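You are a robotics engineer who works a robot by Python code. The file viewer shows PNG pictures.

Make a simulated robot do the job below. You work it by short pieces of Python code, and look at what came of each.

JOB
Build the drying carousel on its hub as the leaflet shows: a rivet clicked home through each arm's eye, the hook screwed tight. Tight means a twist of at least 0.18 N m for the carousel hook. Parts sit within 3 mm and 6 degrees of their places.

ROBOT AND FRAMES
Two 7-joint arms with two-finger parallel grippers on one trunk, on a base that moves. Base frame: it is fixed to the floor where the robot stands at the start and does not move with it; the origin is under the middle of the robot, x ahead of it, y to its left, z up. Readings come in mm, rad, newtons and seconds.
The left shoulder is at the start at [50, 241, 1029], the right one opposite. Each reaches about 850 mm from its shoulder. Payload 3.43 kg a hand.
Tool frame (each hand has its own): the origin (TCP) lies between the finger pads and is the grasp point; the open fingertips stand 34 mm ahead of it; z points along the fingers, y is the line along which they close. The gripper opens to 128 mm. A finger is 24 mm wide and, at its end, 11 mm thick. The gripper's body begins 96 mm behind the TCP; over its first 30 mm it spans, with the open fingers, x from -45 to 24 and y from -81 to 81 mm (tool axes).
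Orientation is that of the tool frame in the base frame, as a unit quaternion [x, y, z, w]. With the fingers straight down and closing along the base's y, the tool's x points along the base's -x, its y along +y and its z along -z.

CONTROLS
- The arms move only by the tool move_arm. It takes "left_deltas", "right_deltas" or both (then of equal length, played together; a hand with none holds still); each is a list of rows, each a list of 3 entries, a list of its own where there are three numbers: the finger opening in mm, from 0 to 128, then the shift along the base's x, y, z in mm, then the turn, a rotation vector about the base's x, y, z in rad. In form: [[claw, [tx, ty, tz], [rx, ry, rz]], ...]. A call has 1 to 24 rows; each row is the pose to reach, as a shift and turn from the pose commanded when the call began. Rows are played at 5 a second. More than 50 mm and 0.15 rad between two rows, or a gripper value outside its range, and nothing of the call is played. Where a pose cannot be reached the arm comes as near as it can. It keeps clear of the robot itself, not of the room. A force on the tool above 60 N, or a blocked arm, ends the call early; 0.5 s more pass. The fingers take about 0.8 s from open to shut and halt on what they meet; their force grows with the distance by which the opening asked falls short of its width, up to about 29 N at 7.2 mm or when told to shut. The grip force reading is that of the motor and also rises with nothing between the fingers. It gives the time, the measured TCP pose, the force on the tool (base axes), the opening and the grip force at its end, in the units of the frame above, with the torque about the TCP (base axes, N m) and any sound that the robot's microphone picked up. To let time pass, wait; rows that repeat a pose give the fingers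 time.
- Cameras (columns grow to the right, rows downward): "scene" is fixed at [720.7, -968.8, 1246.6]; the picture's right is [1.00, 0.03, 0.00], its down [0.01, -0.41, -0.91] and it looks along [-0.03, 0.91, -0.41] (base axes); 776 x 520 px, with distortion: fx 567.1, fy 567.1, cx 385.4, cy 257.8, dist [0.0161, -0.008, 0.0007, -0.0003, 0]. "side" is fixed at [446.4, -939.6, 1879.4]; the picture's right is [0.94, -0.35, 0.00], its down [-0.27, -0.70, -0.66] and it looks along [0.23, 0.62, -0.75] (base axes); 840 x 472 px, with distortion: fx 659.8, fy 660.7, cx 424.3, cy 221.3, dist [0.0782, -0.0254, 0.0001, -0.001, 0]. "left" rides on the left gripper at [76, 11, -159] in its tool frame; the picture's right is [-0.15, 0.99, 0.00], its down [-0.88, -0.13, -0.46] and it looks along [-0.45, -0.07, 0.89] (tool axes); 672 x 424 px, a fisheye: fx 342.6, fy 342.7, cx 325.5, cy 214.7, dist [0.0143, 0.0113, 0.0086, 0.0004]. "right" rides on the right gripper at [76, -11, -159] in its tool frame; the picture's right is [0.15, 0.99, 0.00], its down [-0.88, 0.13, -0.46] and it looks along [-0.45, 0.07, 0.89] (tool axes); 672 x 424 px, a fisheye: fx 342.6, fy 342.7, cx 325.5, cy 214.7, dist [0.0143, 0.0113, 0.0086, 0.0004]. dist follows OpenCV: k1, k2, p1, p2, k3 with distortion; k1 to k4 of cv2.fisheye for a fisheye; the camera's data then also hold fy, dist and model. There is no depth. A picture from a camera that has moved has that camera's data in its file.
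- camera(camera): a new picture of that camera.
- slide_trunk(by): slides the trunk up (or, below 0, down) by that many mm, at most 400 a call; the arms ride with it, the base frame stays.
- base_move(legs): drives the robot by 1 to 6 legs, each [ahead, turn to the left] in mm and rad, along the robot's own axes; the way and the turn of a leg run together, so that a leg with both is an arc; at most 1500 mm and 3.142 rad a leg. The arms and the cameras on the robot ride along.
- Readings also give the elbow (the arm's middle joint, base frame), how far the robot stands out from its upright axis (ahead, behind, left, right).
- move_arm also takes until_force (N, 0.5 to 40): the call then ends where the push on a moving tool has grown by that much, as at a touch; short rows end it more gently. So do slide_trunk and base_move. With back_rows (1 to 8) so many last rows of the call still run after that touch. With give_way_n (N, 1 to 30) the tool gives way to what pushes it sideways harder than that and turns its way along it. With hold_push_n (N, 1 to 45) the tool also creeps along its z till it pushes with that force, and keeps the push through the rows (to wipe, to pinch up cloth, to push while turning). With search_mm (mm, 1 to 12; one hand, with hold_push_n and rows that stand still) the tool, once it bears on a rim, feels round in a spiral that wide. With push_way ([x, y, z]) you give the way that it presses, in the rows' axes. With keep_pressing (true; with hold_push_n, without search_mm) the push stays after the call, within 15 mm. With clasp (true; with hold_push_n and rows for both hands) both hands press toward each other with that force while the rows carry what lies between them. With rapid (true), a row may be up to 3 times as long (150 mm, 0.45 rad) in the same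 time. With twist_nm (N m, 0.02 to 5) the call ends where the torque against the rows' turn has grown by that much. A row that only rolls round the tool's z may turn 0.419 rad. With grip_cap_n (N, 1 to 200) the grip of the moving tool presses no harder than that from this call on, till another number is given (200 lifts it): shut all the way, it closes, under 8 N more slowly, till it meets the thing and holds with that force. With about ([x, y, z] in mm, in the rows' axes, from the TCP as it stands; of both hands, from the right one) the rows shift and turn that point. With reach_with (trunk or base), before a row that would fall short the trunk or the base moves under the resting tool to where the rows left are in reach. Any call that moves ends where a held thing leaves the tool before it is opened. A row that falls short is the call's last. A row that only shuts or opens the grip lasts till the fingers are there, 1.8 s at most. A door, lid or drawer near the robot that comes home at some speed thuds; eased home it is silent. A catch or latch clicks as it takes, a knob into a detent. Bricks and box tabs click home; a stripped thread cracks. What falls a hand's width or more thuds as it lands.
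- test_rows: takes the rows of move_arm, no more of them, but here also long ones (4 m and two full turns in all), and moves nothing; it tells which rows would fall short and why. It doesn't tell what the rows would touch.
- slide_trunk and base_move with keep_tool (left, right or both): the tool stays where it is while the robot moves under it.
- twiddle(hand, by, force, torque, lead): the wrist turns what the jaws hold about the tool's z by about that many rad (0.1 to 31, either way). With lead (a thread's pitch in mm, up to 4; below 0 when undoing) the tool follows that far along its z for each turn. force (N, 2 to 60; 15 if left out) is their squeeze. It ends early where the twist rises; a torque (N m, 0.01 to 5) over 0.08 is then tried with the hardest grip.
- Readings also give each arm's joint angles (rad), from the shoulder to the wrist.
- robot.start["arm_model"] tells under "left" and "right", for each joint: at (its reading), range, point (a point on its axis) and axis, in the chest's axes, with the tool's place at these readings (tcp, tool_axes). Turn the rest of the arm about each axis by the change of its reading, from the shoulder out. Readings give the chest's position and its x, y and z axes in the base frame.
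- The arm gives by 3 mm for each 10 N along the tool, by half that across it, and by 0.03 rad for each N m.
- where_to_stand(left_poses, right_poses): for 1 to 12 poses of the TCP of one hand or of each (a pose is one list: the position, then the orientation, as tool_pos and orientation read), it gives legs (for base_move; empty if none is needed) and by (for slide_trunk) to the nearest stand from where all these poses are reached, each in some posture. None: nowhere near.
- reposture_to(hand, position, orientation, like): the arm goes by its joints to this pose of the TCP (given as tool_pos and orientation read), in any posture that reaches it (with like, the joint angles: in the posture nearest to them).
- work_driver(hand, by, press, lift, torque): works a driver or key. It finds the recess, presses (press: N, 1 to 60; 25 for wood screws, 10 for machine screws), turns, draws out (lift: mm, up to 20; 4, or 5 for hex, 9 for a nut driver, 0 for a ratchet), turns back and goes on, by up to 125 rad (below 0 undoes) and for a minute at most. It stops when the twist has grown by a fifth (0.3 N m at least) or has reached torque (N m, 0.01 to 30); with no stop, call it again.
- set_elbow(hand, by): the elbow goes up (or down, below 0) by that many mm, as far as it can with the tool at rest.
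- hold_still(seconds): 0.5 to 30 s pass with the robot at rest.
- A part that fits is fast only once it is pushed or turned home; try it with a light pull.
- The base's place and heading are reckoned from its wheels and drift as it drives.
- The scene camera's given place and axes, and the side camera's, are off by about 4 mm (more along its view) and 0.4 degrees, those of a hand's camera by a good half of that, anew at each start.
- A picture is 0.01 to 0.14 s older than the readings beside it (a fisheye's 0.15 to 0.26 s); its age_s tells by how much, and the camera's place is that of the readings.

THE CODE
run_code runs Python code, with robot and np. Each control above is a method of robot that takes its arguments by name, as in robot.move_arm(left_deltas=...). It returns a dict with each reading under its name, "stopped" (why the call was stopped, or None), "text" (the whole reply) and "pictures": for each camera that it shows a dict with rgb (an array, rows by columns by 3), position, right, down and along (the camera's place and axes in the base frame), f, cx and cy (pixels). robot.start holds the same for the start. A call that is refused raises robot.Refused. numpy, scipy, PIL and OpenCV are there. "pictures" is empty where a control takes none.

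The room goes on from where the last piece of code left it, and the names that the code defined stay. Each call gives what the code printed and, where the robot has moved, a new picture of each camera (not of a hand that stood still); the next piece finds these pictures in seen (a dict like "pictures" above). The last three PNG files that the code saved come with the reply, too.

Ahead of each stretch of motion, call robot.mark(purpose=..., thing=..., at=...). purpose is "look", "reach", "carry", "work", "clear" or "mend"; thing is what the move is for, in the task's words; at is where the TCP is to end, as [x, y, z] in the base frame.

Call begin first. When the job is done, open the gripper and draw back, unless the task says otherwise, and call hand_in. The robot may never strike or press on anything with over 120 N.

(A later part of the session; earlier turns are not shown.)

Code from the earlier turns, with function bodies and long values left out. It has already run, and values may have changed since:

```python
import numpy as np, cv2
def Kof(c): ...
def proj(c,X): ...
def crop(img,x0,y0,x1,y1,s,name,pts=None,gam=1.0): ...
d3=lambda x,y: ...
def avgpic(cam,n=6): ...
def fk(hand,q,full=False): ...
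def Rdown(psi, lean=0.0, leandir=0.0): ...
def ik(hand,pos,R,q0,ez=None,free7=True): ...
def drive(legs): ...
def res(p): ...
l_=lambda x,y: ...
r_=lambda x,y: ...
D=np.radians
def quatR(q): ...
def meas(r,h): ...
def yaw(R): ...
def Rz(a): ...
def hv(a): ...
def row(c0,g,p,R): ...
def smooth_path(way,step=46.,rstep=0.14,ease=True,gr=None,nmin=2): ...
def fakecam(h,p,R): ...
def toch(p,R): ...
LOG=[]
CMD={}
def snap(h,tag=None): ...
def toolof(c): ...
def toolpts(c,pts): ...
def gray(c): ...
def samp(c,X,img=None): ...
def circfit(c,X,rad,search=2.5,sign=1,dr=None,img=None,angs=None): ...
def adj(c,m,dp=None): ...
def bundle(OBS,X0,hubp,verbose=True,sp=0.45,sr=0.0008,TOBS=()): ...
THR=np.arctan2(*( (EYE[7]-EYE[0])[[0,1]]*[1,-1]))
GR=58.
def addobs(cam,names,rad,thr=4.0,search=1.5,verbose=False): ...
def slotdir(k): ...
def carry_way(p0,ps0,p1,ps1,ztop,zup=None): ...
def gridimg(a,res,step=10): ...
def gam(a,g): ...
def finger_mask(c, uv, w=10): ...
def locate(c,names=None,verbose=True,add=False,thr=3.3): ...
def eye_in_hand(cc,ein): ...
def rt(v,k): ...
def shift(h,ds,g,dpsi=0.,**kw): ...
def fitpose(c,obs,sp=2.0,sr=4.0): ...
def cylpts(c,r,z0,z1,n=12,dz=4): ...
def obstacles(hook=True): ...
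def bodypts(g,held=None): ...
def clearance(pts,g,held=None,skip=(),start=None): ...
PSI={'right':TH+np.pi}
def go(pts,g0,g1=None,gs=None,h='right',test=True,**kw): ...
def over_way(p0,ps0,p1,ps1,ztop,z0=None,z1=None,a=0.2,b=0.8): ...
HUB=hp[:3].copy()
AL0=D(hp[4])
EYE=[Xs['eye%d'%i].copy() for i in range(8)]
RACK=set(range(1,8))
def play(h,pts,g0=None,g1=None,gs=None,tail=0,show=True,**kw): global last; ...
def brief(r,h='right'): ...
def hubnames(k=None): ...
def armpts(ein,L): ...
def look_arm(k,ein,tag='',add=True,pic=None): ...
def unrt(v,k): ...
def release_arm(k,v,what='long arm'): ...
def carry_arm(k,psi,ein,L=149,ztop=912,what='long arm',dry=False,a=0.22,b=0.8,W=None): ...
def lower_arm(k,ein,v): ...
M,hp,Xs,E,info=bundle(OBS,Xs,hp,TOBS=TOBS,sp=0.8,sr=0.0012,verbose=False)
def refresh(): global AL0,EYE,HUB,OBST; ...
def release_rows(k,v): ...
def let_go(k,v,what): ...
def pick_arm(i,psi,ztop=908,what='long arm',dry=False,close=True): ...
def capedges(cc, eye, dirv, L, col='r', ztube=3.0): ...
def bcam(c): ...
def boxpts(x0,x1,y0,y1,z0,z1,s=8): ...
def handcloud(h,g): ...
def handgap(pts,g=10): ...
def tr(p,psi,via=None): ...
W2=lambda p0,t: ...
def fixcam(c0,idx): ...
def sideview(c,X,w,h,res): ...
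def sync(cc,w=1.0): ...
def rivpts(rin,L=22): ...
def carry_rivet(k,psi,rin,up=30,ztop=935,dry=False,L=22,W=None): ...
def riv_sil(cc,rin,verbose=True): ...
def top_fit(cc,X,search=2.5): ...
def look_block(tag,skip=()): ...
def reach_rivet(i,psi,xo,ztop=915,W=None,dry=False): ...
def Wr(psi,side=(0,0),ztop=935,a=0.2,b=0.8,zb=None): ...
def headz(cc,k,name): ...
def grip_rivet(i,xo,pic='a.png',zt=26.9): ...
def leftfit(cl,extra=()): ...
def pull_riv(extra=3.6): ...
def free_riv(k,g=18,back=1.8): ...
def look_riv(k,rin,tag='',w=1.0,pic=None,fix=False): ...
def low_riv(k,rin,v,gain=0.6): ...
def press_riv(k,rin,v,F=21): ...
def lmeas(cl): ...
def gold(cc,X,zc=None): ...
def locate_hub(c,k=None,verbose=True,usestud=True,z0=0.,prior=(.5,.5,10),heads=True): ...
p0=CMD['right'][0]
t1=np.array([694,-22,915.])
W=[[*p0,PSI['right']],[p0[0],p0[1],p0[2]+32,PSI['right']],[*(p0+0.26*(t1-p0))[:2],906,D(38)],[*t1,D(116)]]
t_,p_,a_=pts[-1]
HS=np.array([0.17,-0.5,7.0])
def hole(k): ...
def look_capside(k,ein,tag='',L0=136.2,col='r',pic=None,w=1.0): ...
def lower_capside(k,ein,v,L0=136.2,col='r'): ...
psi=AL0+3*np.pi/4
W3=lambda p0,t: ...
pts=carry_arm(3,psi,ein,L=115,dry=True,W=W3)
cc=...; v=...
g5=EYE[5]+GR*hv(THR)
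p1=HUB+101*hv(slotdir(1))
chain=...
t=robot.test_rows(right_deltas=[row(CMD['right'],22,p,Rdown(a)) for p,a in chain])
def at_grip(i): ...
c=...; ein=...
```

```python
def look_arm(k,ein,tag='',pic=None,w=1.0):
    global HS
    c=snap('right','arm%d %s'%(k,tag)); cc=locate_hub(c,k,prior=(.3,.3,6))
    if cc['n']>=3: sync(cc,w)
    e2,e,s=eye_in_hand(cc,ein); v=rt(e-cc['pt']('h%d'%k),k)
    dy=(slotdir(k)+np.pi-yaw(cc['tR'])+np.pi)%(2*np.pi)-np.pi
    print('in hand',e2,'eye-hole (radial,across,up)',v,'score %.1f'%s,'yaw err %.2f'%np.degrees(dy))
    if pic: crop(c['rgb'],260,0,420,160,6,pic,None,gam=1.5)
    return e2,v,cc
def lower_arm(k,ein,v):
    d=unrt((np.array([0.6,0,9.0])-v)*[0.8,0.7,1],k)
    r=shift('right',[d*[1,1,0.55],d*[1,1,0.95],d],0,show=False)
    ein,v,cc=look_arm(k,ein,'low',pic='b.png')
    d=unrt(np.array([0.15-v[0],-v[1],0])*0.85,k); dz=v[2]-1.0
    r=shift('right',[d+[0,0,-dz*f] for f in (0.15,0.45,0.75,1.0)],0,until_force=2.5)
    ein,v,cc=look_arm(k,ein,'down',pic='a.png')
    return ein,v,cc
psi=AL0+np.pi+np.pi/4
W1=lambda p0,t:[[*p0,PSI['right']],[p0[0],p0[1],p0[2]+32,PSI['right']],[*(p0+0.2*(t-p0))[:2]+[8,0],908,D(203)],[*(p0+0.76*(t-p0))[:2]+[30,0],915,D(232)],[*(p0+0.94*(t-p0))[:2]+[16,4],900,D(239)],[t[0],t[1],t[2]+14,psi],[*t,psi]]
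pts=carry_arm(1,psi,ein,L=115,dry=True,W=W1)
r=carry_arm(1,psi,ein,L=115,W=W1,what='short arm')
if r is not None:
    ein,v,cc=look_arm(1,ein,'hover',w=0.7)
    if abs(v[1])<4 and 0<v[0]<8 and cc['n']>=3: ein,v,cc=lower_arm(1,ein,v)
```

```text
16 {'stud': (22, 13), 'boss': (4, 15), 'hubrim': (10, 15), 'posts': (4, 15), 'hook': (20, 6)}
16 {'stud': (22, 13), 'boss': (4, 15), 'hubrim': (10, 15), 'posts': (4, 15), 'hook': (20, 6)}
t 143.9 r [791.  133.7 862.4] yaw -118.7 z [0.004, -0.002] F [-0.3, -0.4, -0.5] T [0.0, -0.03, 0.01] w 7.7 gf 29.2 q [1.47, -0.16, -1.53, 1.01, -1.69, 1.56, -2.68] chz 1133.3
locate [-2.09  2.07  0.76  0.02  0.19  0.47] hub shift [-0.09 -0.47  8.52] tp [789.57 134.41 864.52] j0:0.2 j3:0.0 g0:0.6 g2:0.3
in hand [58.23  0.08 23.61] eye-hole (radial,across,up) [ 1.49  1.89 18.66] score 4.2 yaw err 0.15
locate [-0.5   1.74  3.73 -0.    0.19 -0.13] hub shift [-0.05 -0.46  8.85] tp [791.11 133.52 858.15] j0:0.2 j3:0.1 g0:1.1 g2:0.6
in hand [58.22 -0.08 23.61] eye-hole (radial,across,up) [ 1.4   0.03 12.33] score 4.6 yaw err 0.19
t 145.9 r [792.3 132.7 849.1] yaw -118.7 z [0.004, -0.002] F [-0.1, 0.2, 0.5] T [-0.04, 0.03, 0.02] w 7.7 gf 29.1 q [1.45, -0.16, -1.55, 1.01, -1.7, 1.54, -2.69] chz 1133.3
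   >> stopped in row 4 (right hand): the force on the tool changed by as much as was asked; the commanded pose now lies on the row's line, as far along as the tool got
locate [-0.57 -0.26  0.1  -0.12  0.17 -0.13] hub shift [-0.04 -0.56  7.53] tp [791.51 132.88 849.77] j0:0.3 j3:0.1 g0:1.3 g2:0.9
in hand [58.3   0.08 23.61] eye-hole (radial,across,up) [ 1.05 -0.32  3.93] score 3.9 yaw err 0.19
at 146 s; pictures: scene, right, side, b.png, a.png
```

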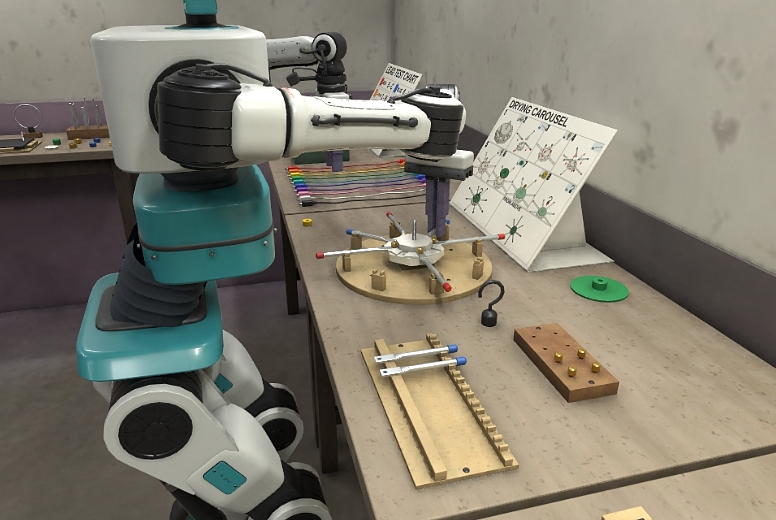

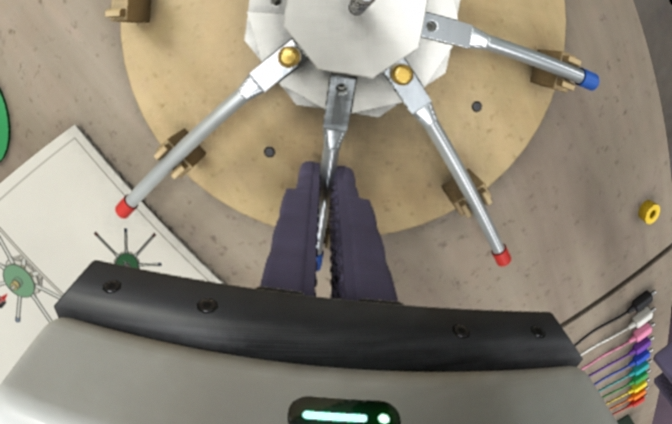

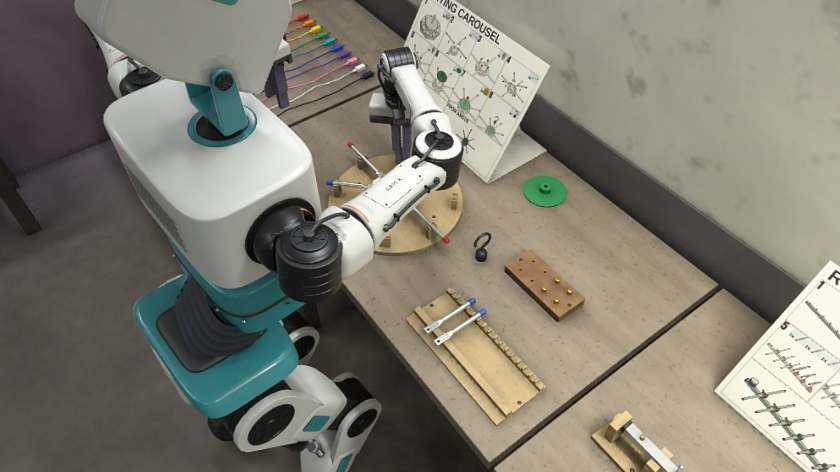

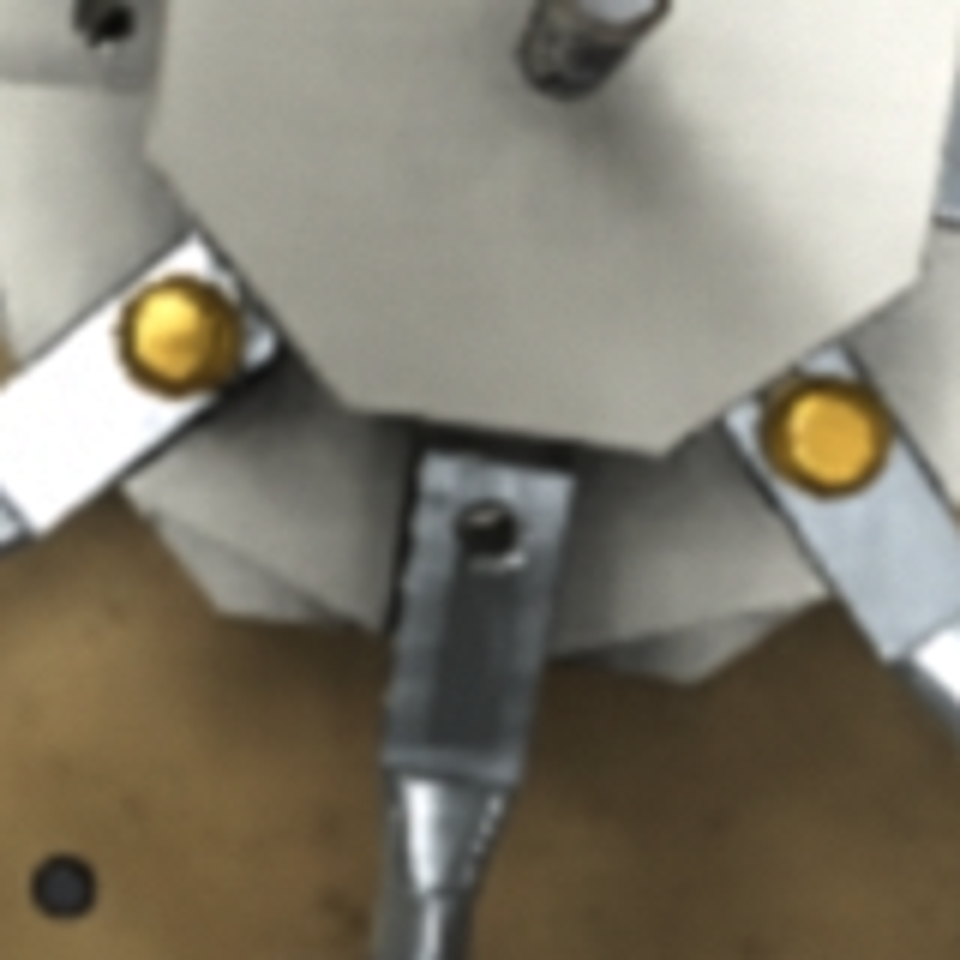

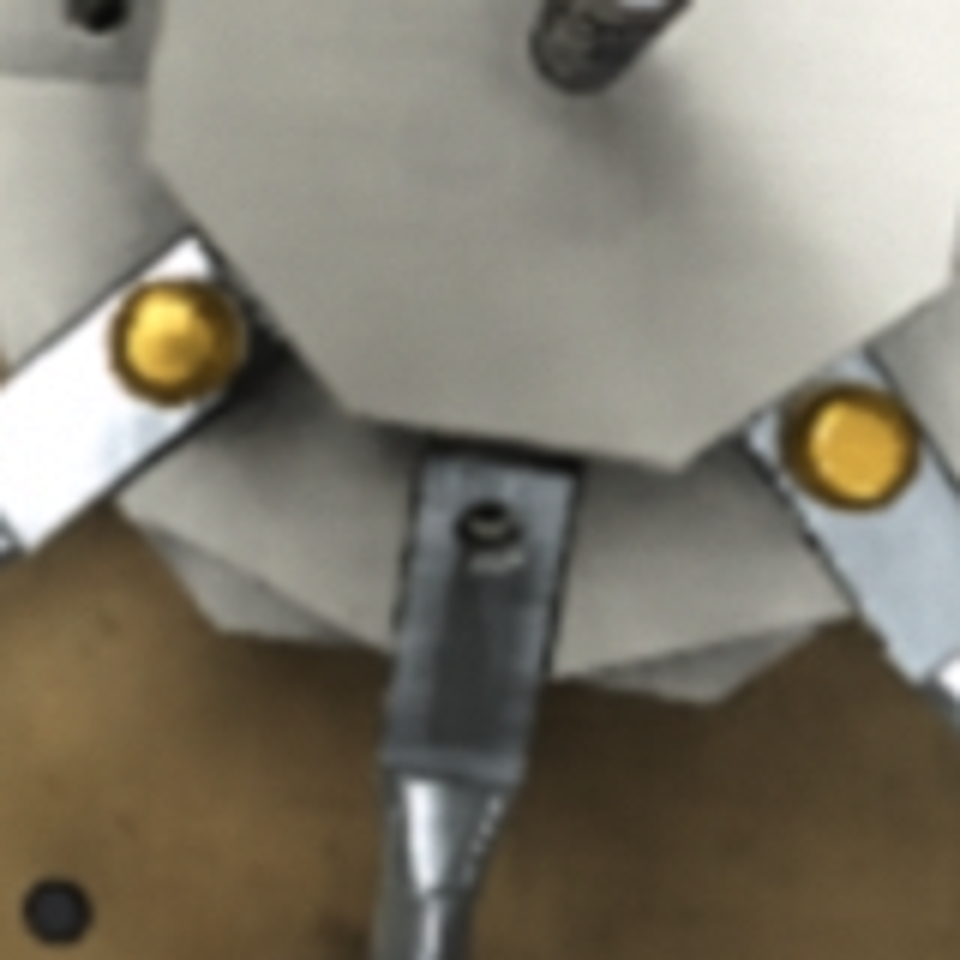

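```python
import inspect
robot.mark(purpose="carry",thing="short arm",at=(CMD['right'][0]+unrt(np.array([-1.4,0,0]),1)).tolist())
d=unrt(np.array([-1.4,0,0]),1)
r=shift('right',[d,d],0)
ein,v,cc=look_arm(1,np.array([57.6,0,23.6]),pic='a.png')
```

```text
t 146.5 r [791.9 130.3 848.6] yaw -118.4 z [0.003, 0.002] F [-1.0, 0.2, 0.4] T [0.03, 0.01, 0.02] w 7.7 gf 28.8 q [1.45, -0.15, -1.55, 1.02, -1.7, 1.54, -2.68] chz 1133.3
locate [-1.92  0.96  1.13 -0.07  0.25 -0.55] hub shift [-0.01 -0.57  7.87] tp [791.08 132.03 849.83] j0:0.3 j3:0.2 g0:0.9 g2:0.7
in hand [58.14  0.03 23.6 ] eye-hole (radial,across,up) [ 0.3  -0.53  3.88] score 3.8 yaw err 0.08
at 146 s; pictures: scene, side, a.png
```

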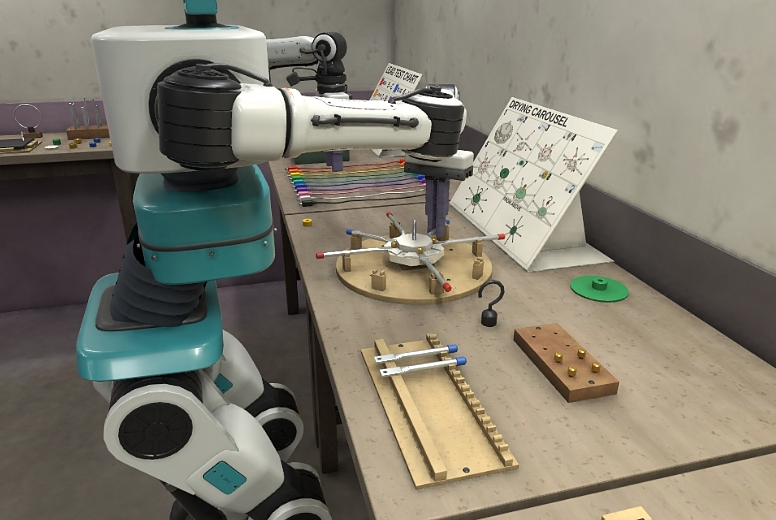

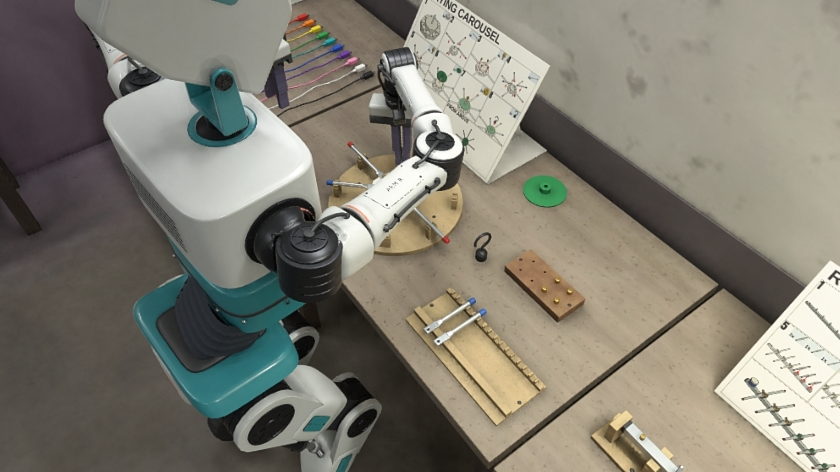

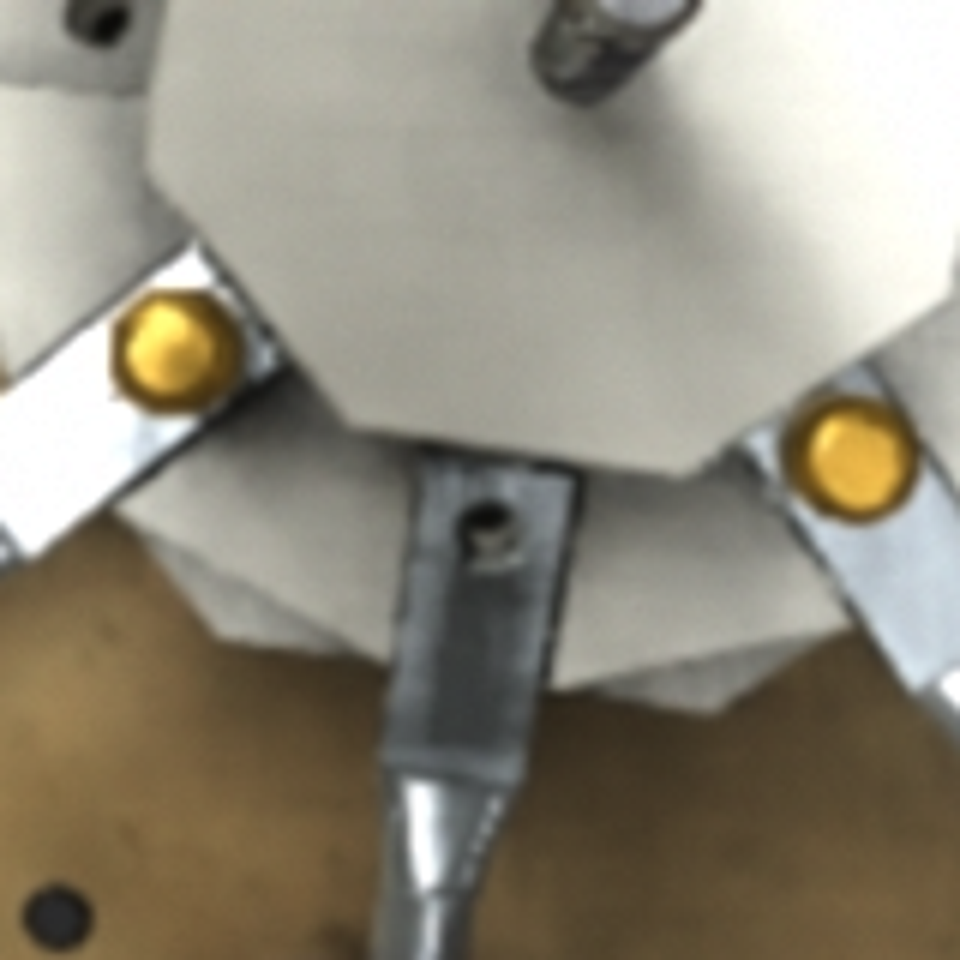

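```python
l=[l for l in LOG if (l.get('tag') if isinstance(l,dict) else l[0])=='arm3 down'][0]
cx=l if isinstance(l,dict) else l[1]
crop(cx['rgb'],300,45,380,125,10,'b.png',None,gam=1.5)
l=LOG[-1]; cx=l if isinstance(l,dict) else l[1]
crop(cx['rgb'],300,45,380,125,10,'a.png',None,gam=1.5)
```

```text
at 146 s; pictures: b.png, a.png
```

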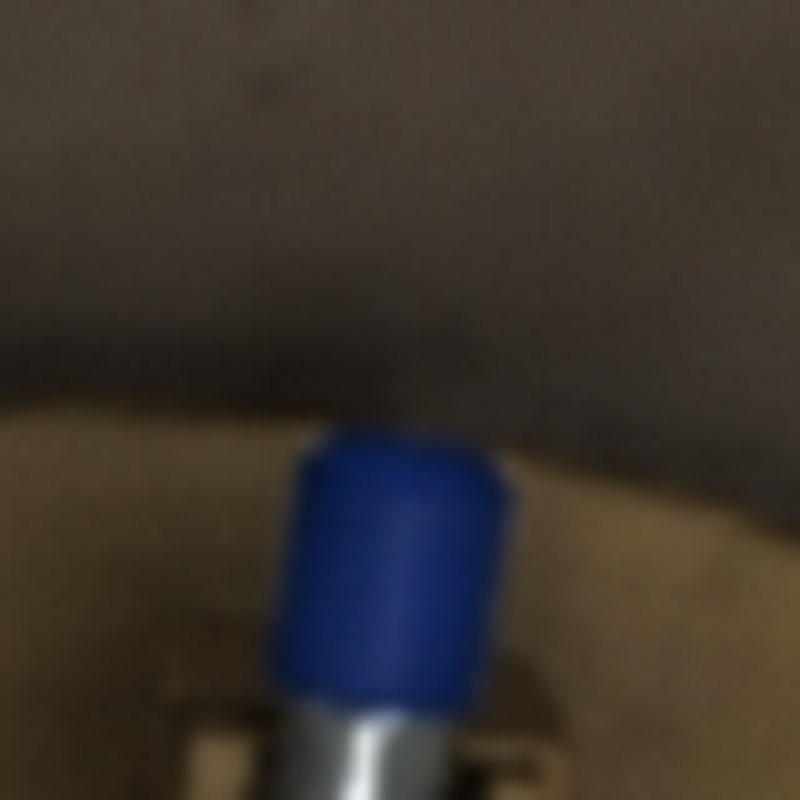

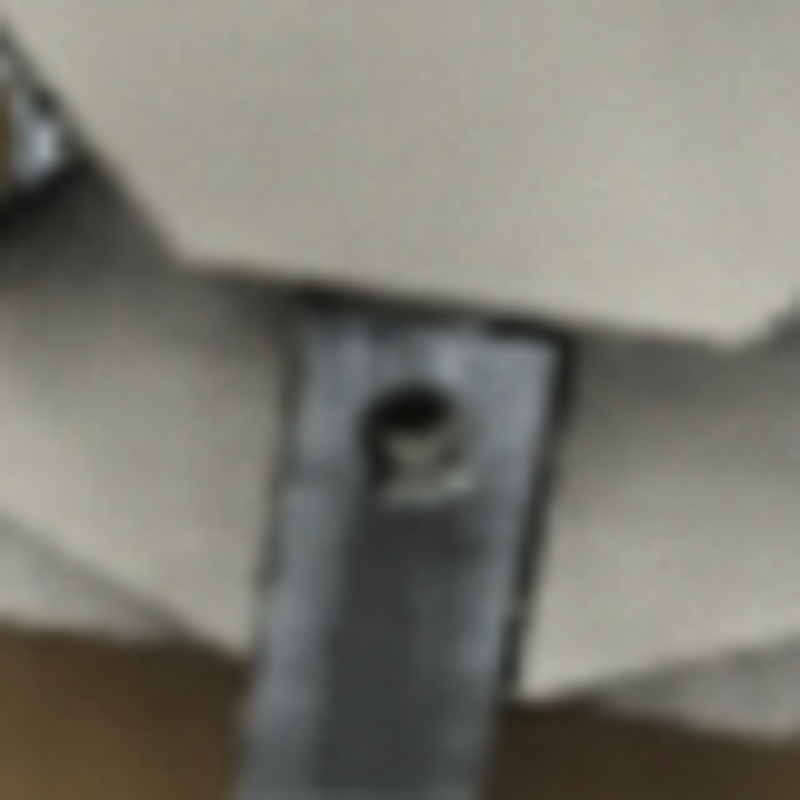

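```python
from PIL import Image
tags=[(l.get('tag') if isinstance(l,dict) else l[0]) for l in LOG]
print(tags)
ims=[]
for i,t in enumerate(tags):
    if t.startswith('arm') and ('down' in t or t.strip() in('arm1',)) :
        l=LOG[i]; cx=l if isinstance(l,dict) else l[1]
        a=cx['rgb'][45:125,300:380].astype(float)
        a=(255*(a/255)**(1/1.5)).astype(np.uint8)
        ims.append(np.array(Image.fromarray(a).resize((480,480),Image.BICUBIC))); print(t)
while len(ims)%3: ims.append(np.zeros_like(ims[0]))
Image.fromarray(np.vstack([np.hstack(ims[i:i+3]) for i in range(0,len(ims),3)])).save('a.png')
```

```text
['stand', 'stand', 'over r0', 'park', 'r0 low', 'r0 grip', 'hover0', 'low0', 'low0b', 'down0', 'rel0', 'grip3', 'arm6 hover', 'arm6 low', 'arm6 down', 'rel6', 'grip4', 'arm4 hover', 'arm4 low', 'arm4 down', 'pre7', 'grip7', 'turned', 'park2', 'arm2 hover', 'park2', 'arm2 low', 'arm2 down', 'watch2', 'arm2 down', 'watch2', 'rel2', 'over riv0', 'grip riv0', 'grip riv0 b', 'riv6 hover', 'w', 'riv6 low', 'riv6 in', 'riv6 pressed', 'riv6 pull', 'riv6 pull', 'riv6 back', 'rel riv6', 'over riv4', 'grip riv4', 'riv2 hover', 'w', 'riv2 low', 'riv2 pressed', 'riv2 pressed', 'riv2 regrip', 'riv2 pressed', 'w', 'riv2 pull', 'rel riv2', 'w', 'over riv1', 'grip riv1', 'w', 'riv4 hover', 'riv4 low', 'riv4 low', 'riv4 pressed', 'riv4 pull', 'rel riv4', 'over riv5', 'grip riv5', 'riv0 hover', 'riv0 low', 'riv0 pressed', 'rel riv0', 'pre6', 'w', 'pass hub', 'arm3 hover', 'arm3 low', 'arm3 down', 'watch3', 'grip5', 'arm1 hover', 'arm1 low', 'arm1 down', 'arm1 ']
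arm6 down
arm4 down
arm2 down
arm2 down
arm3 down
arm1 down
arm1
at 146 s; pictures: a.png
```

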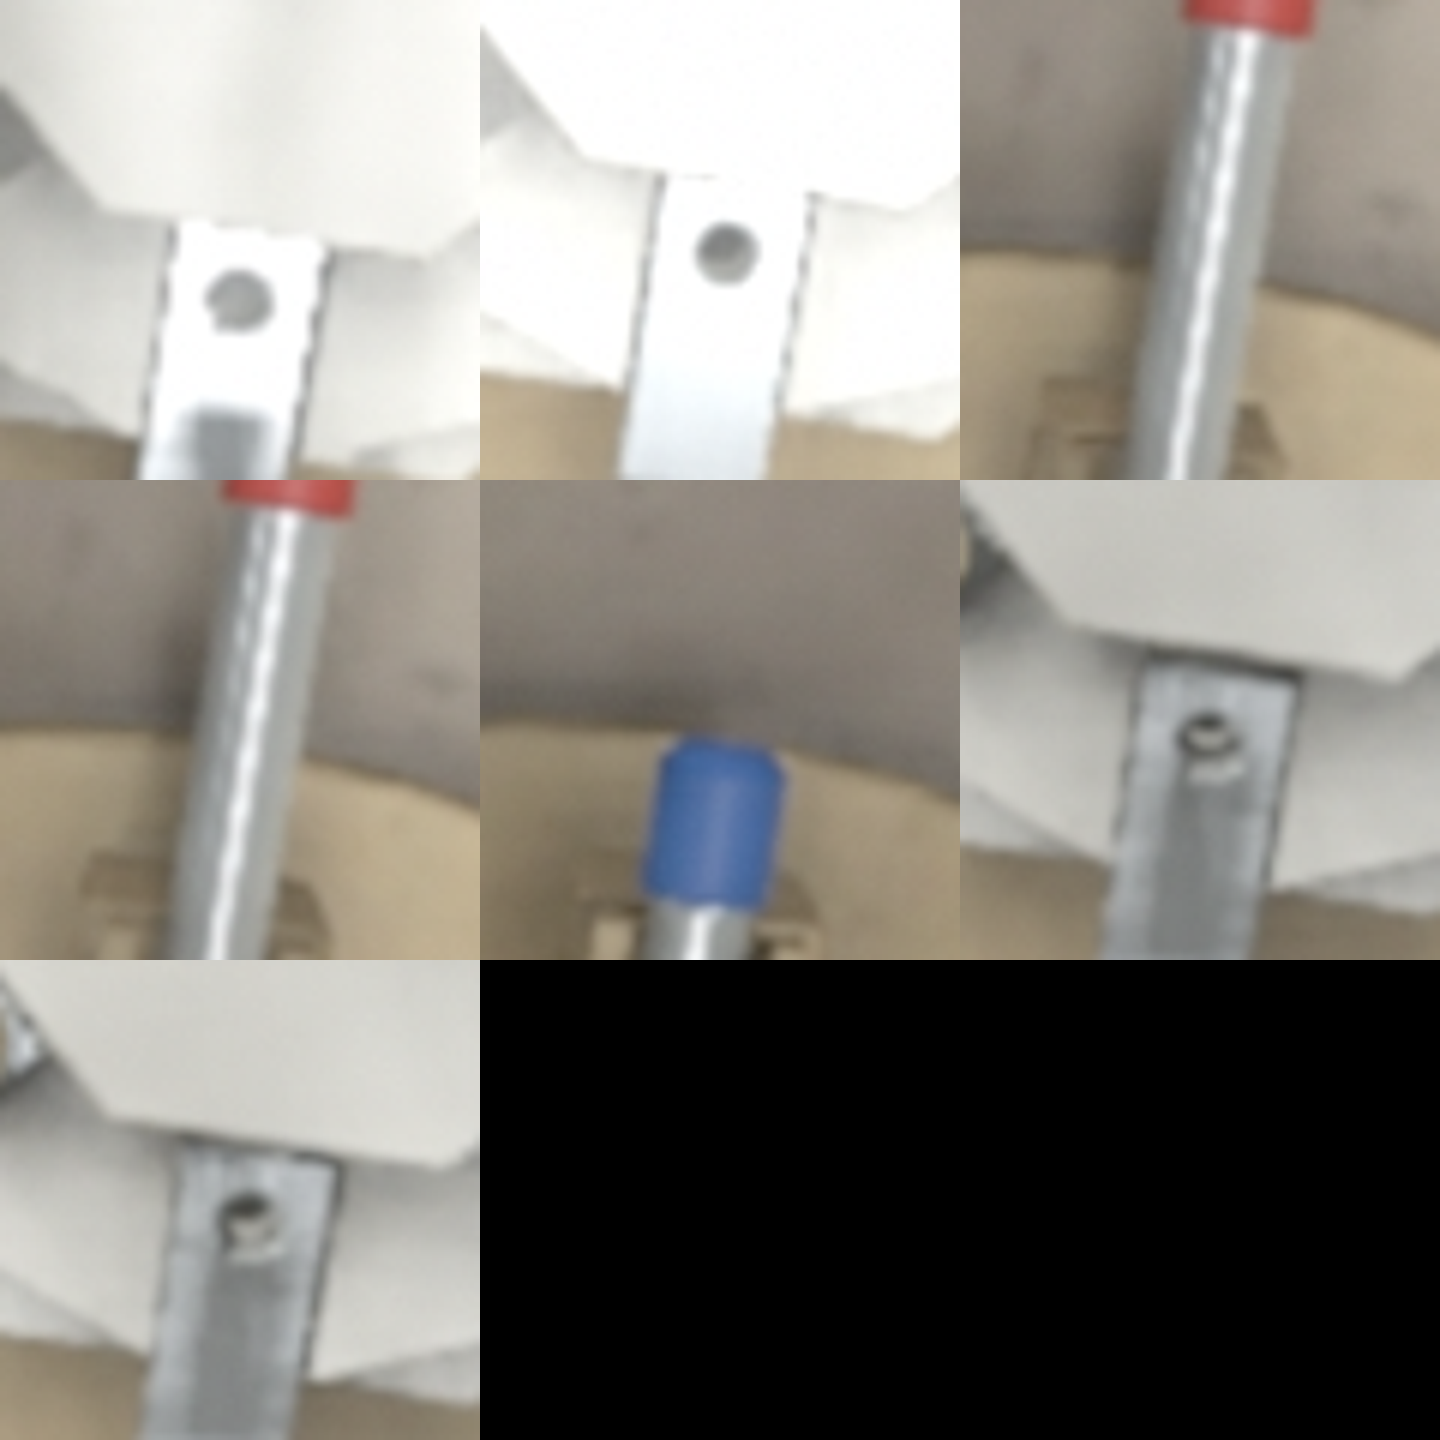

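```python
v=np.array([1.15,-0.3,3.9])
r=let_go(1,v,'short arm')
c=snap('right','rel1'); cc=locate_hub(c,1,prior=(.3,.3,6)); sync(cc,0.6)
crop(c['rgb'],260,10,420,170,6,'a.png',None,gam=1.5)
```

```text
t 148.1 r [790.1 131.  863.6] yaw -118.4 z [0.003, 0.002] F [-0.1, -0.1, 0.1] T [0.01, 0.01, -0.03] w 21.6 gf 0.0 q [1.47, -0.14, -1.54, 1.04, -1.68, 1.56, -2.67] chz 1133.3
locate [-0.86  0.39 -0.   -0.05  0.2   0.03] hub shift [-0.06 -0.54  6.4 ] tp [789.54 131.16 864.45] j0:0.2 j3:0.1 g0:0.7 g2:0.4
at 148 s; pictures: scene, right, side, a.png
```

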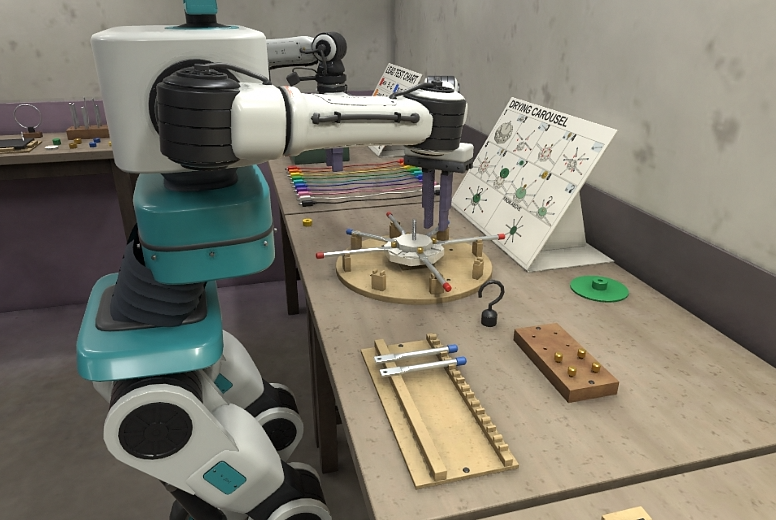

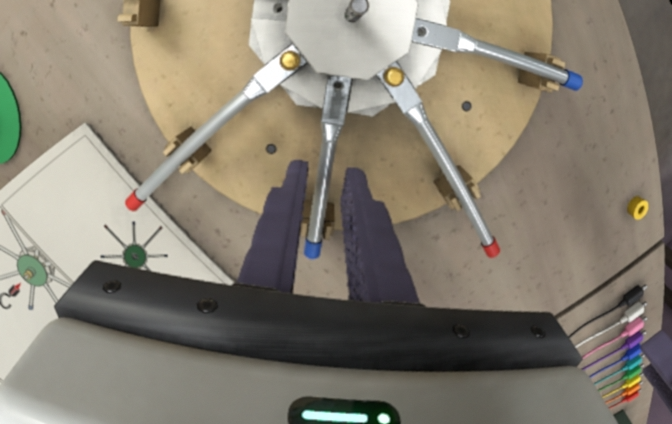

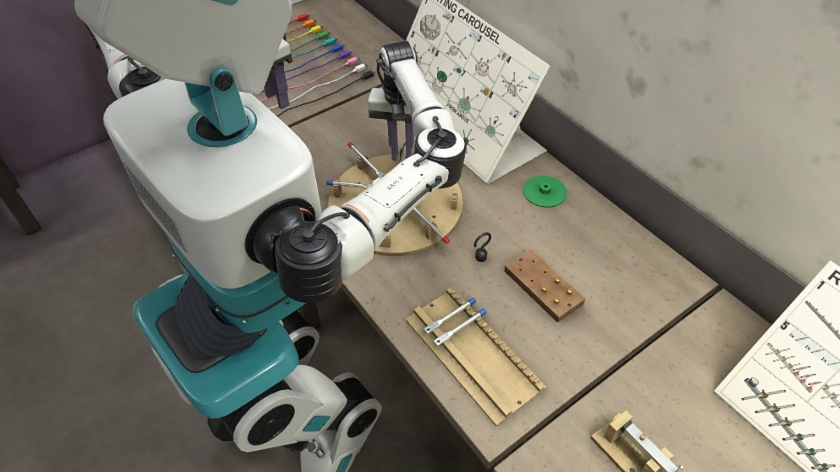

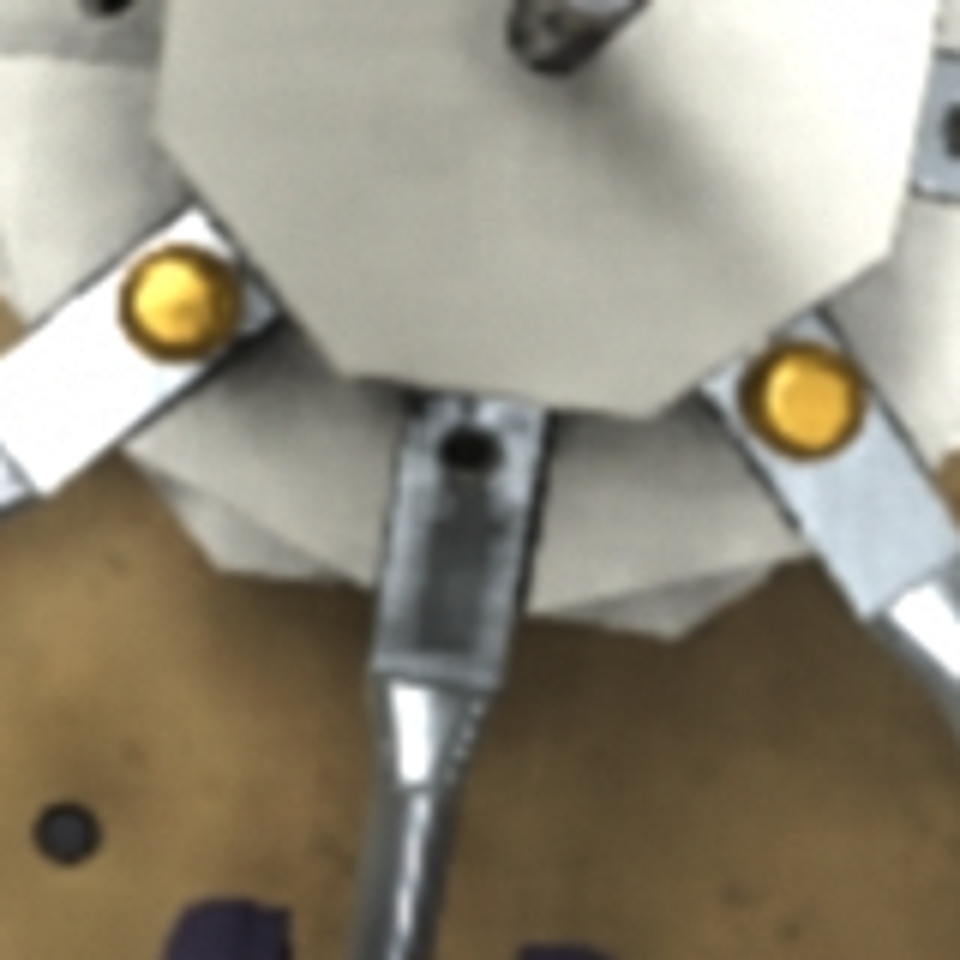

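```python
print({i:EYE[i] for i in RACK}, np.degrees(PSI['right']))
pts=pick_arm(2,THR+np.pi,ztop=925,what='short arm',dry=True)
for t,p,q in pts: print(p.round(0),round(np.degrees(q),1))
```

```text
{1: array([ 691.84, -303.76,  799.94]), 2: array([ 700.97, -334.61,  799.95])} 241.53044104078597
17 {'stud': (14, 3), 'hubrim': (30, 0), 'posts': (15, 0)}
[790. 130. 888.] 241.4
[787.  96. 912.] 238.5
[784.  56. 924.] 234.8
[781.  13. 925.] 230.4
[778. -29. 925.] 225.4
[775. -71. 925.] 220.1
[ 772. -114.  925.] 214.7
[ 769. -156.  925.] 209.5
[ 765. -198.  925.] 204.8
[ 762. -241.  925.] 201.1
[ 760. -277.  905.] 198.6
[ 758. -306.  873.] 197.0
[ 757. -318.  859.] 196.4
[ 757. -318.  843.] 196.4
[ 757. -318.  831.] 196.4
[ 757. -318.  825.] 196.4
[ 757. -318.  825.] 196.4
at 148 s; pictures: none, as the robot has not moved
```

```python
r=pick_arm(2,THR+np.pi,ztop=925,what='short arm')
ein,c=at_grip(2)
pts=carry_arm(7,AL0+np.radians(135),ein,L=115,what='short arm',dry=True)
for t,p,q in pts: print(p.round(0),round(np.degrees(q),1))
```

```text
17 {'stud': (14, 3), 'hubrim': (30, 0), 'posts': (15, 0)}
t 152.3 r [ 757.2 -318.1  824.5] yaw -163.3 z [-0.001, 0.004] F [0.8, 1.0, 0.2] T [0.01, 0.0, 0.0] w 7.6 gf 28.8 q [1.21, 1.43, -1.49, 2.37, -1.81, 1.41, -2.12] chz 1133.3
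locate dp [-0.23 -0.42  0.32 -0.19 -0.04  0.56] tp [ 756.69 -318.65  824.23] yaw -163.52 eye1:0.0 ascr0:0.3 ascr1:0.4
eye [ 0.05 -0.16  0.  ] in hand [57.95  0.24 24.31] 7.5
11 {'stud': (32, 9), 'boss': (3, 9), 'hubrim': (10, 10), 'posts': (4, 10), 'hook': (19, 4)}
[ 757. -319.  849.] 196.4
[ 761. -300.  887.] 194.2
[ 770. -263.  909.] 189.5
[ 780. -220.  912.] 183.0
[ 791. -177.  912.] 175.2
[ 801. -135.  912.] 167.3
[812. -92. 912.] 160.2
[822. -49. 907.] 155.2
[830. -16. 879.] 152.4
[833.  -3. 865.] 151.5
[833.  -3. 865.] 151.5
at 152 s; pictures: scene, right, side
```

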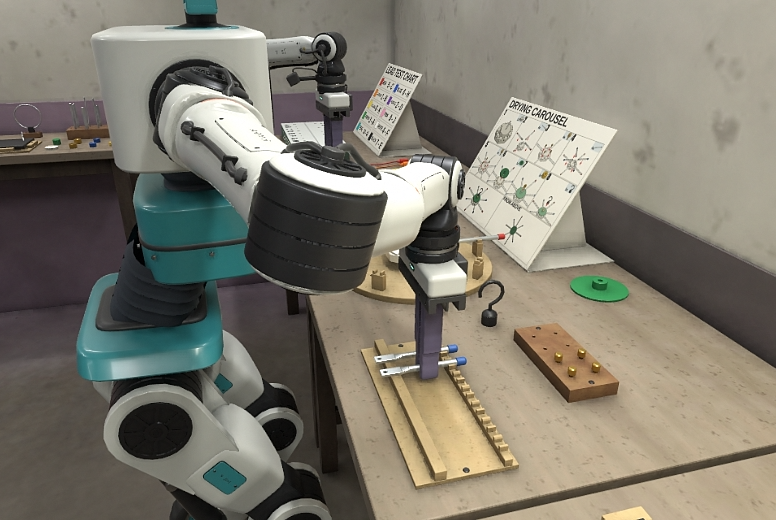

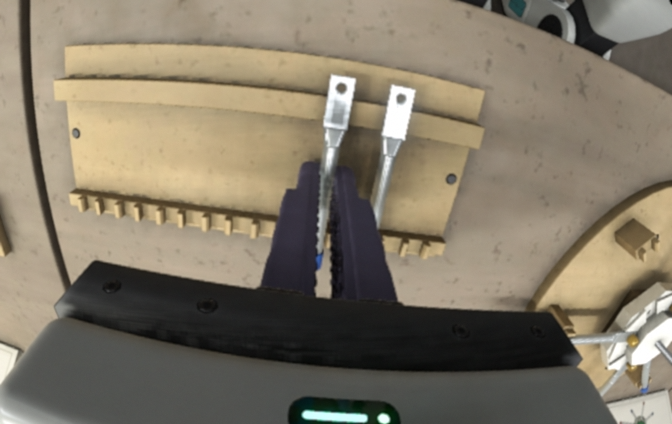

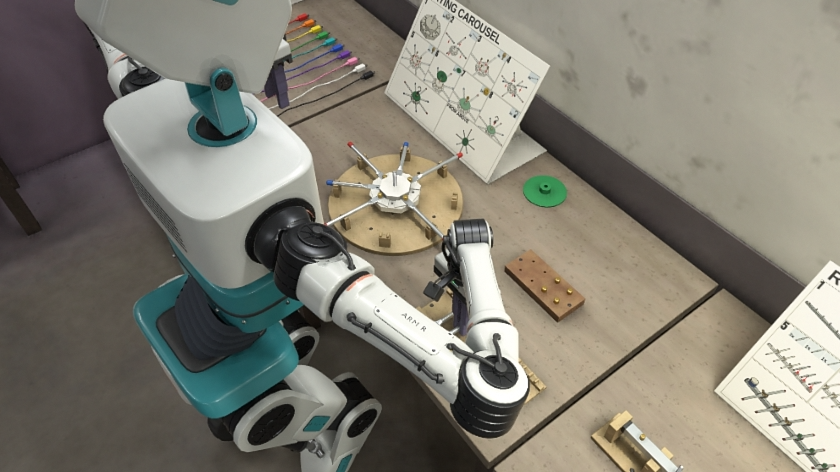

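```python
r=carry_arm(7,AL0+np.radians(135),ein,L=115,what='short arm',ztop=914)
ein0=ein.copy()
ein,v,cc=look_arm(7,ein,'hover',pic='a.png',w=0.7)
```

```text
11 {'stud': (32, 9), 'boss': (3, 9), 'hubrim': (10, 10), 'posts': (4, 10), 'hook': (21, 4)}
t 154.9 r [834.   -2.9 863.2] yaw 151.6 z [0.001, -0.002] F [0.0, -0.4, 0.1] T [-0.01, 0.0, 0.01] w 7.6 gf 29.1 q [1.43, 0.31, -1.48, 1.51, -1.71, 1.61, -1.1] chz 1132.8
locate [-0.88  0.09 -0.93 -0.15  0.16  0.9 ] hub shift [-0.23 -0.61  3.6 ] tp [832.92  -2.1  863.81] j0:0.4 j1:0.1 g0:0.1 g6:0.3
in hand [57.98  0.14 24.31] eye-hole (radial,across,up) [ 2.96  0.82 17.07] score 6.1 yaw err 0.04
at 155 s; pictures: scene, right, side, a.png
```

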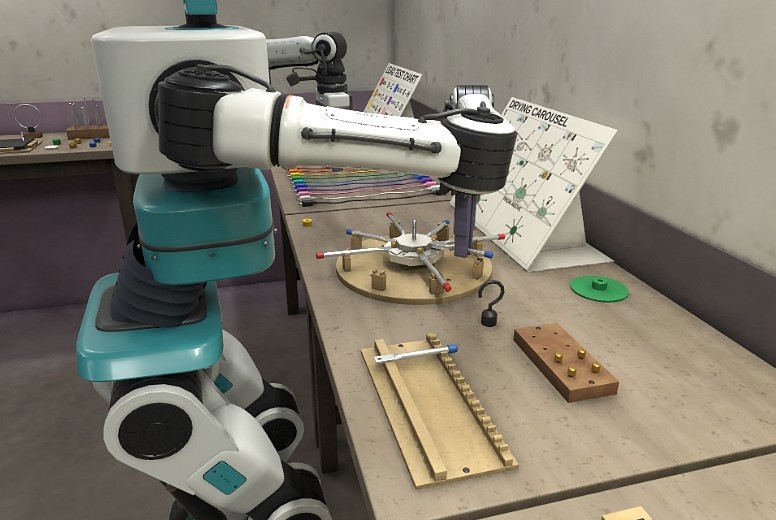

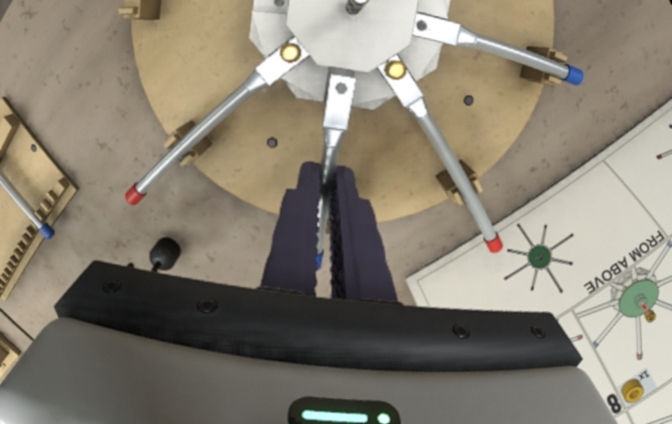

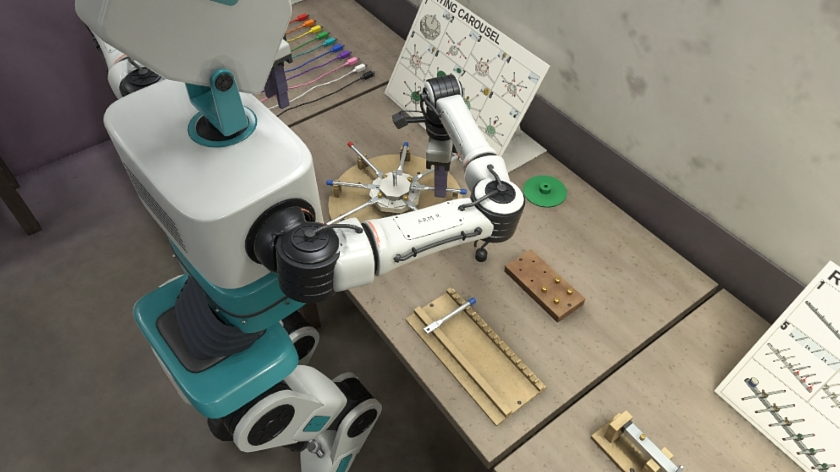

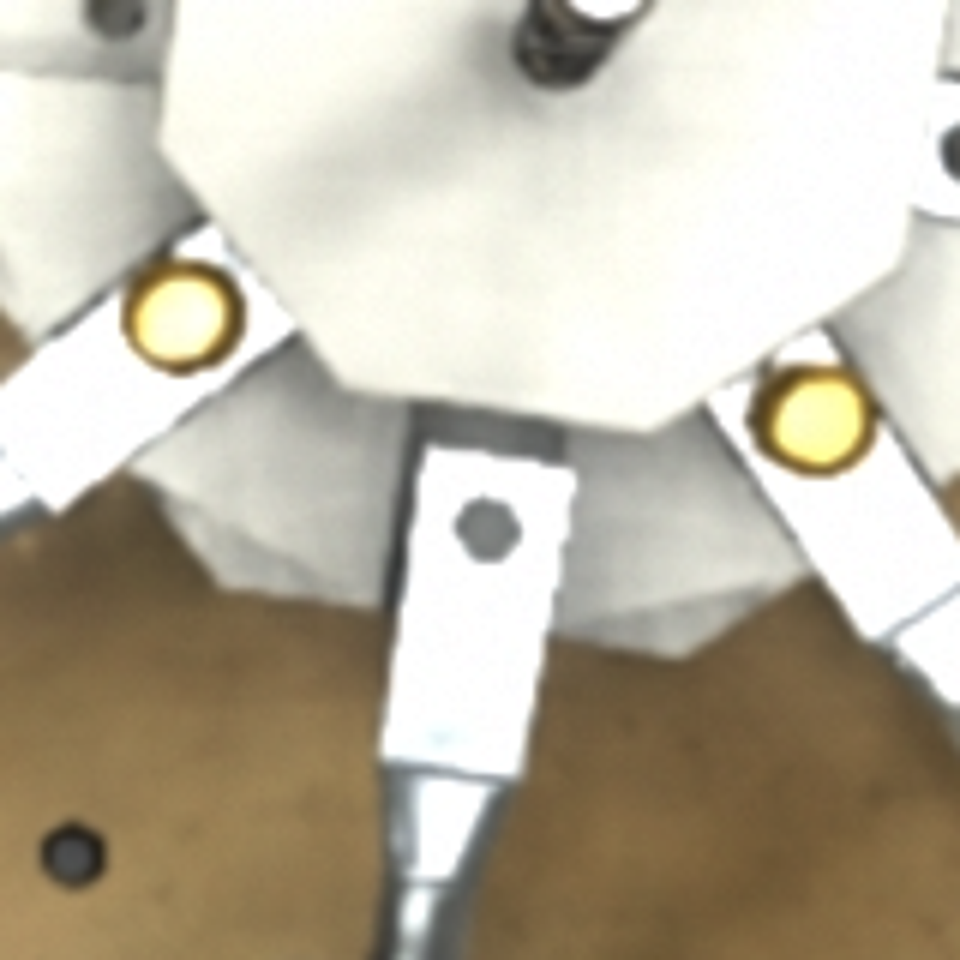

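```python
ein,v,cc=lower_arm(7,ein,v)
```

```text
locate [-0.47  0.3   1.26 -0.02  0.15  0.22] hub shift [-0.19 -0.56  4.7 ] tp [831.92  -1.34 857.33] j0:0.2 j1:0.1 g0:0.1 g6:0.2
in hand [57.95  0.05 24.31] eye-hole (radial,across,up) [ 1.73  0.68 10.64] score 7.1 yaw err -0.08
t 156.8 r [829.6  -2.4 854.6] yaw 151.6 z [-0.001, -0.004] F [-1.3, 0.5, 1.5] T [0.01, 0.0, -0.02] w 7.6 gf 29.0 q [1.41, 0.31, -1.49, 1.51, -1.73, 1.6, -1.09] chz 1132.8
   >> stopped in row 4 (right hand): the force on the tool changed by as much as was asked; the commanded pose now lies on the row's line, as far along as the tool got
locate [-0.76  0.48  0.    0.03  0.16  0.14] hub shift [-0.23 -0.51  4.24] tp [829.79  -1.88 853.22] j0:0.2 j1:0.1 g0:0.1 g6:0.2
in hand [57.95  0.19 24.31] eye-hole (radial,across,up) [ 0.18 -0.67  6.49] score 7.2 yaw err -0.06
at 157 s; pictures: scene, right, side, b.png, a.png
```

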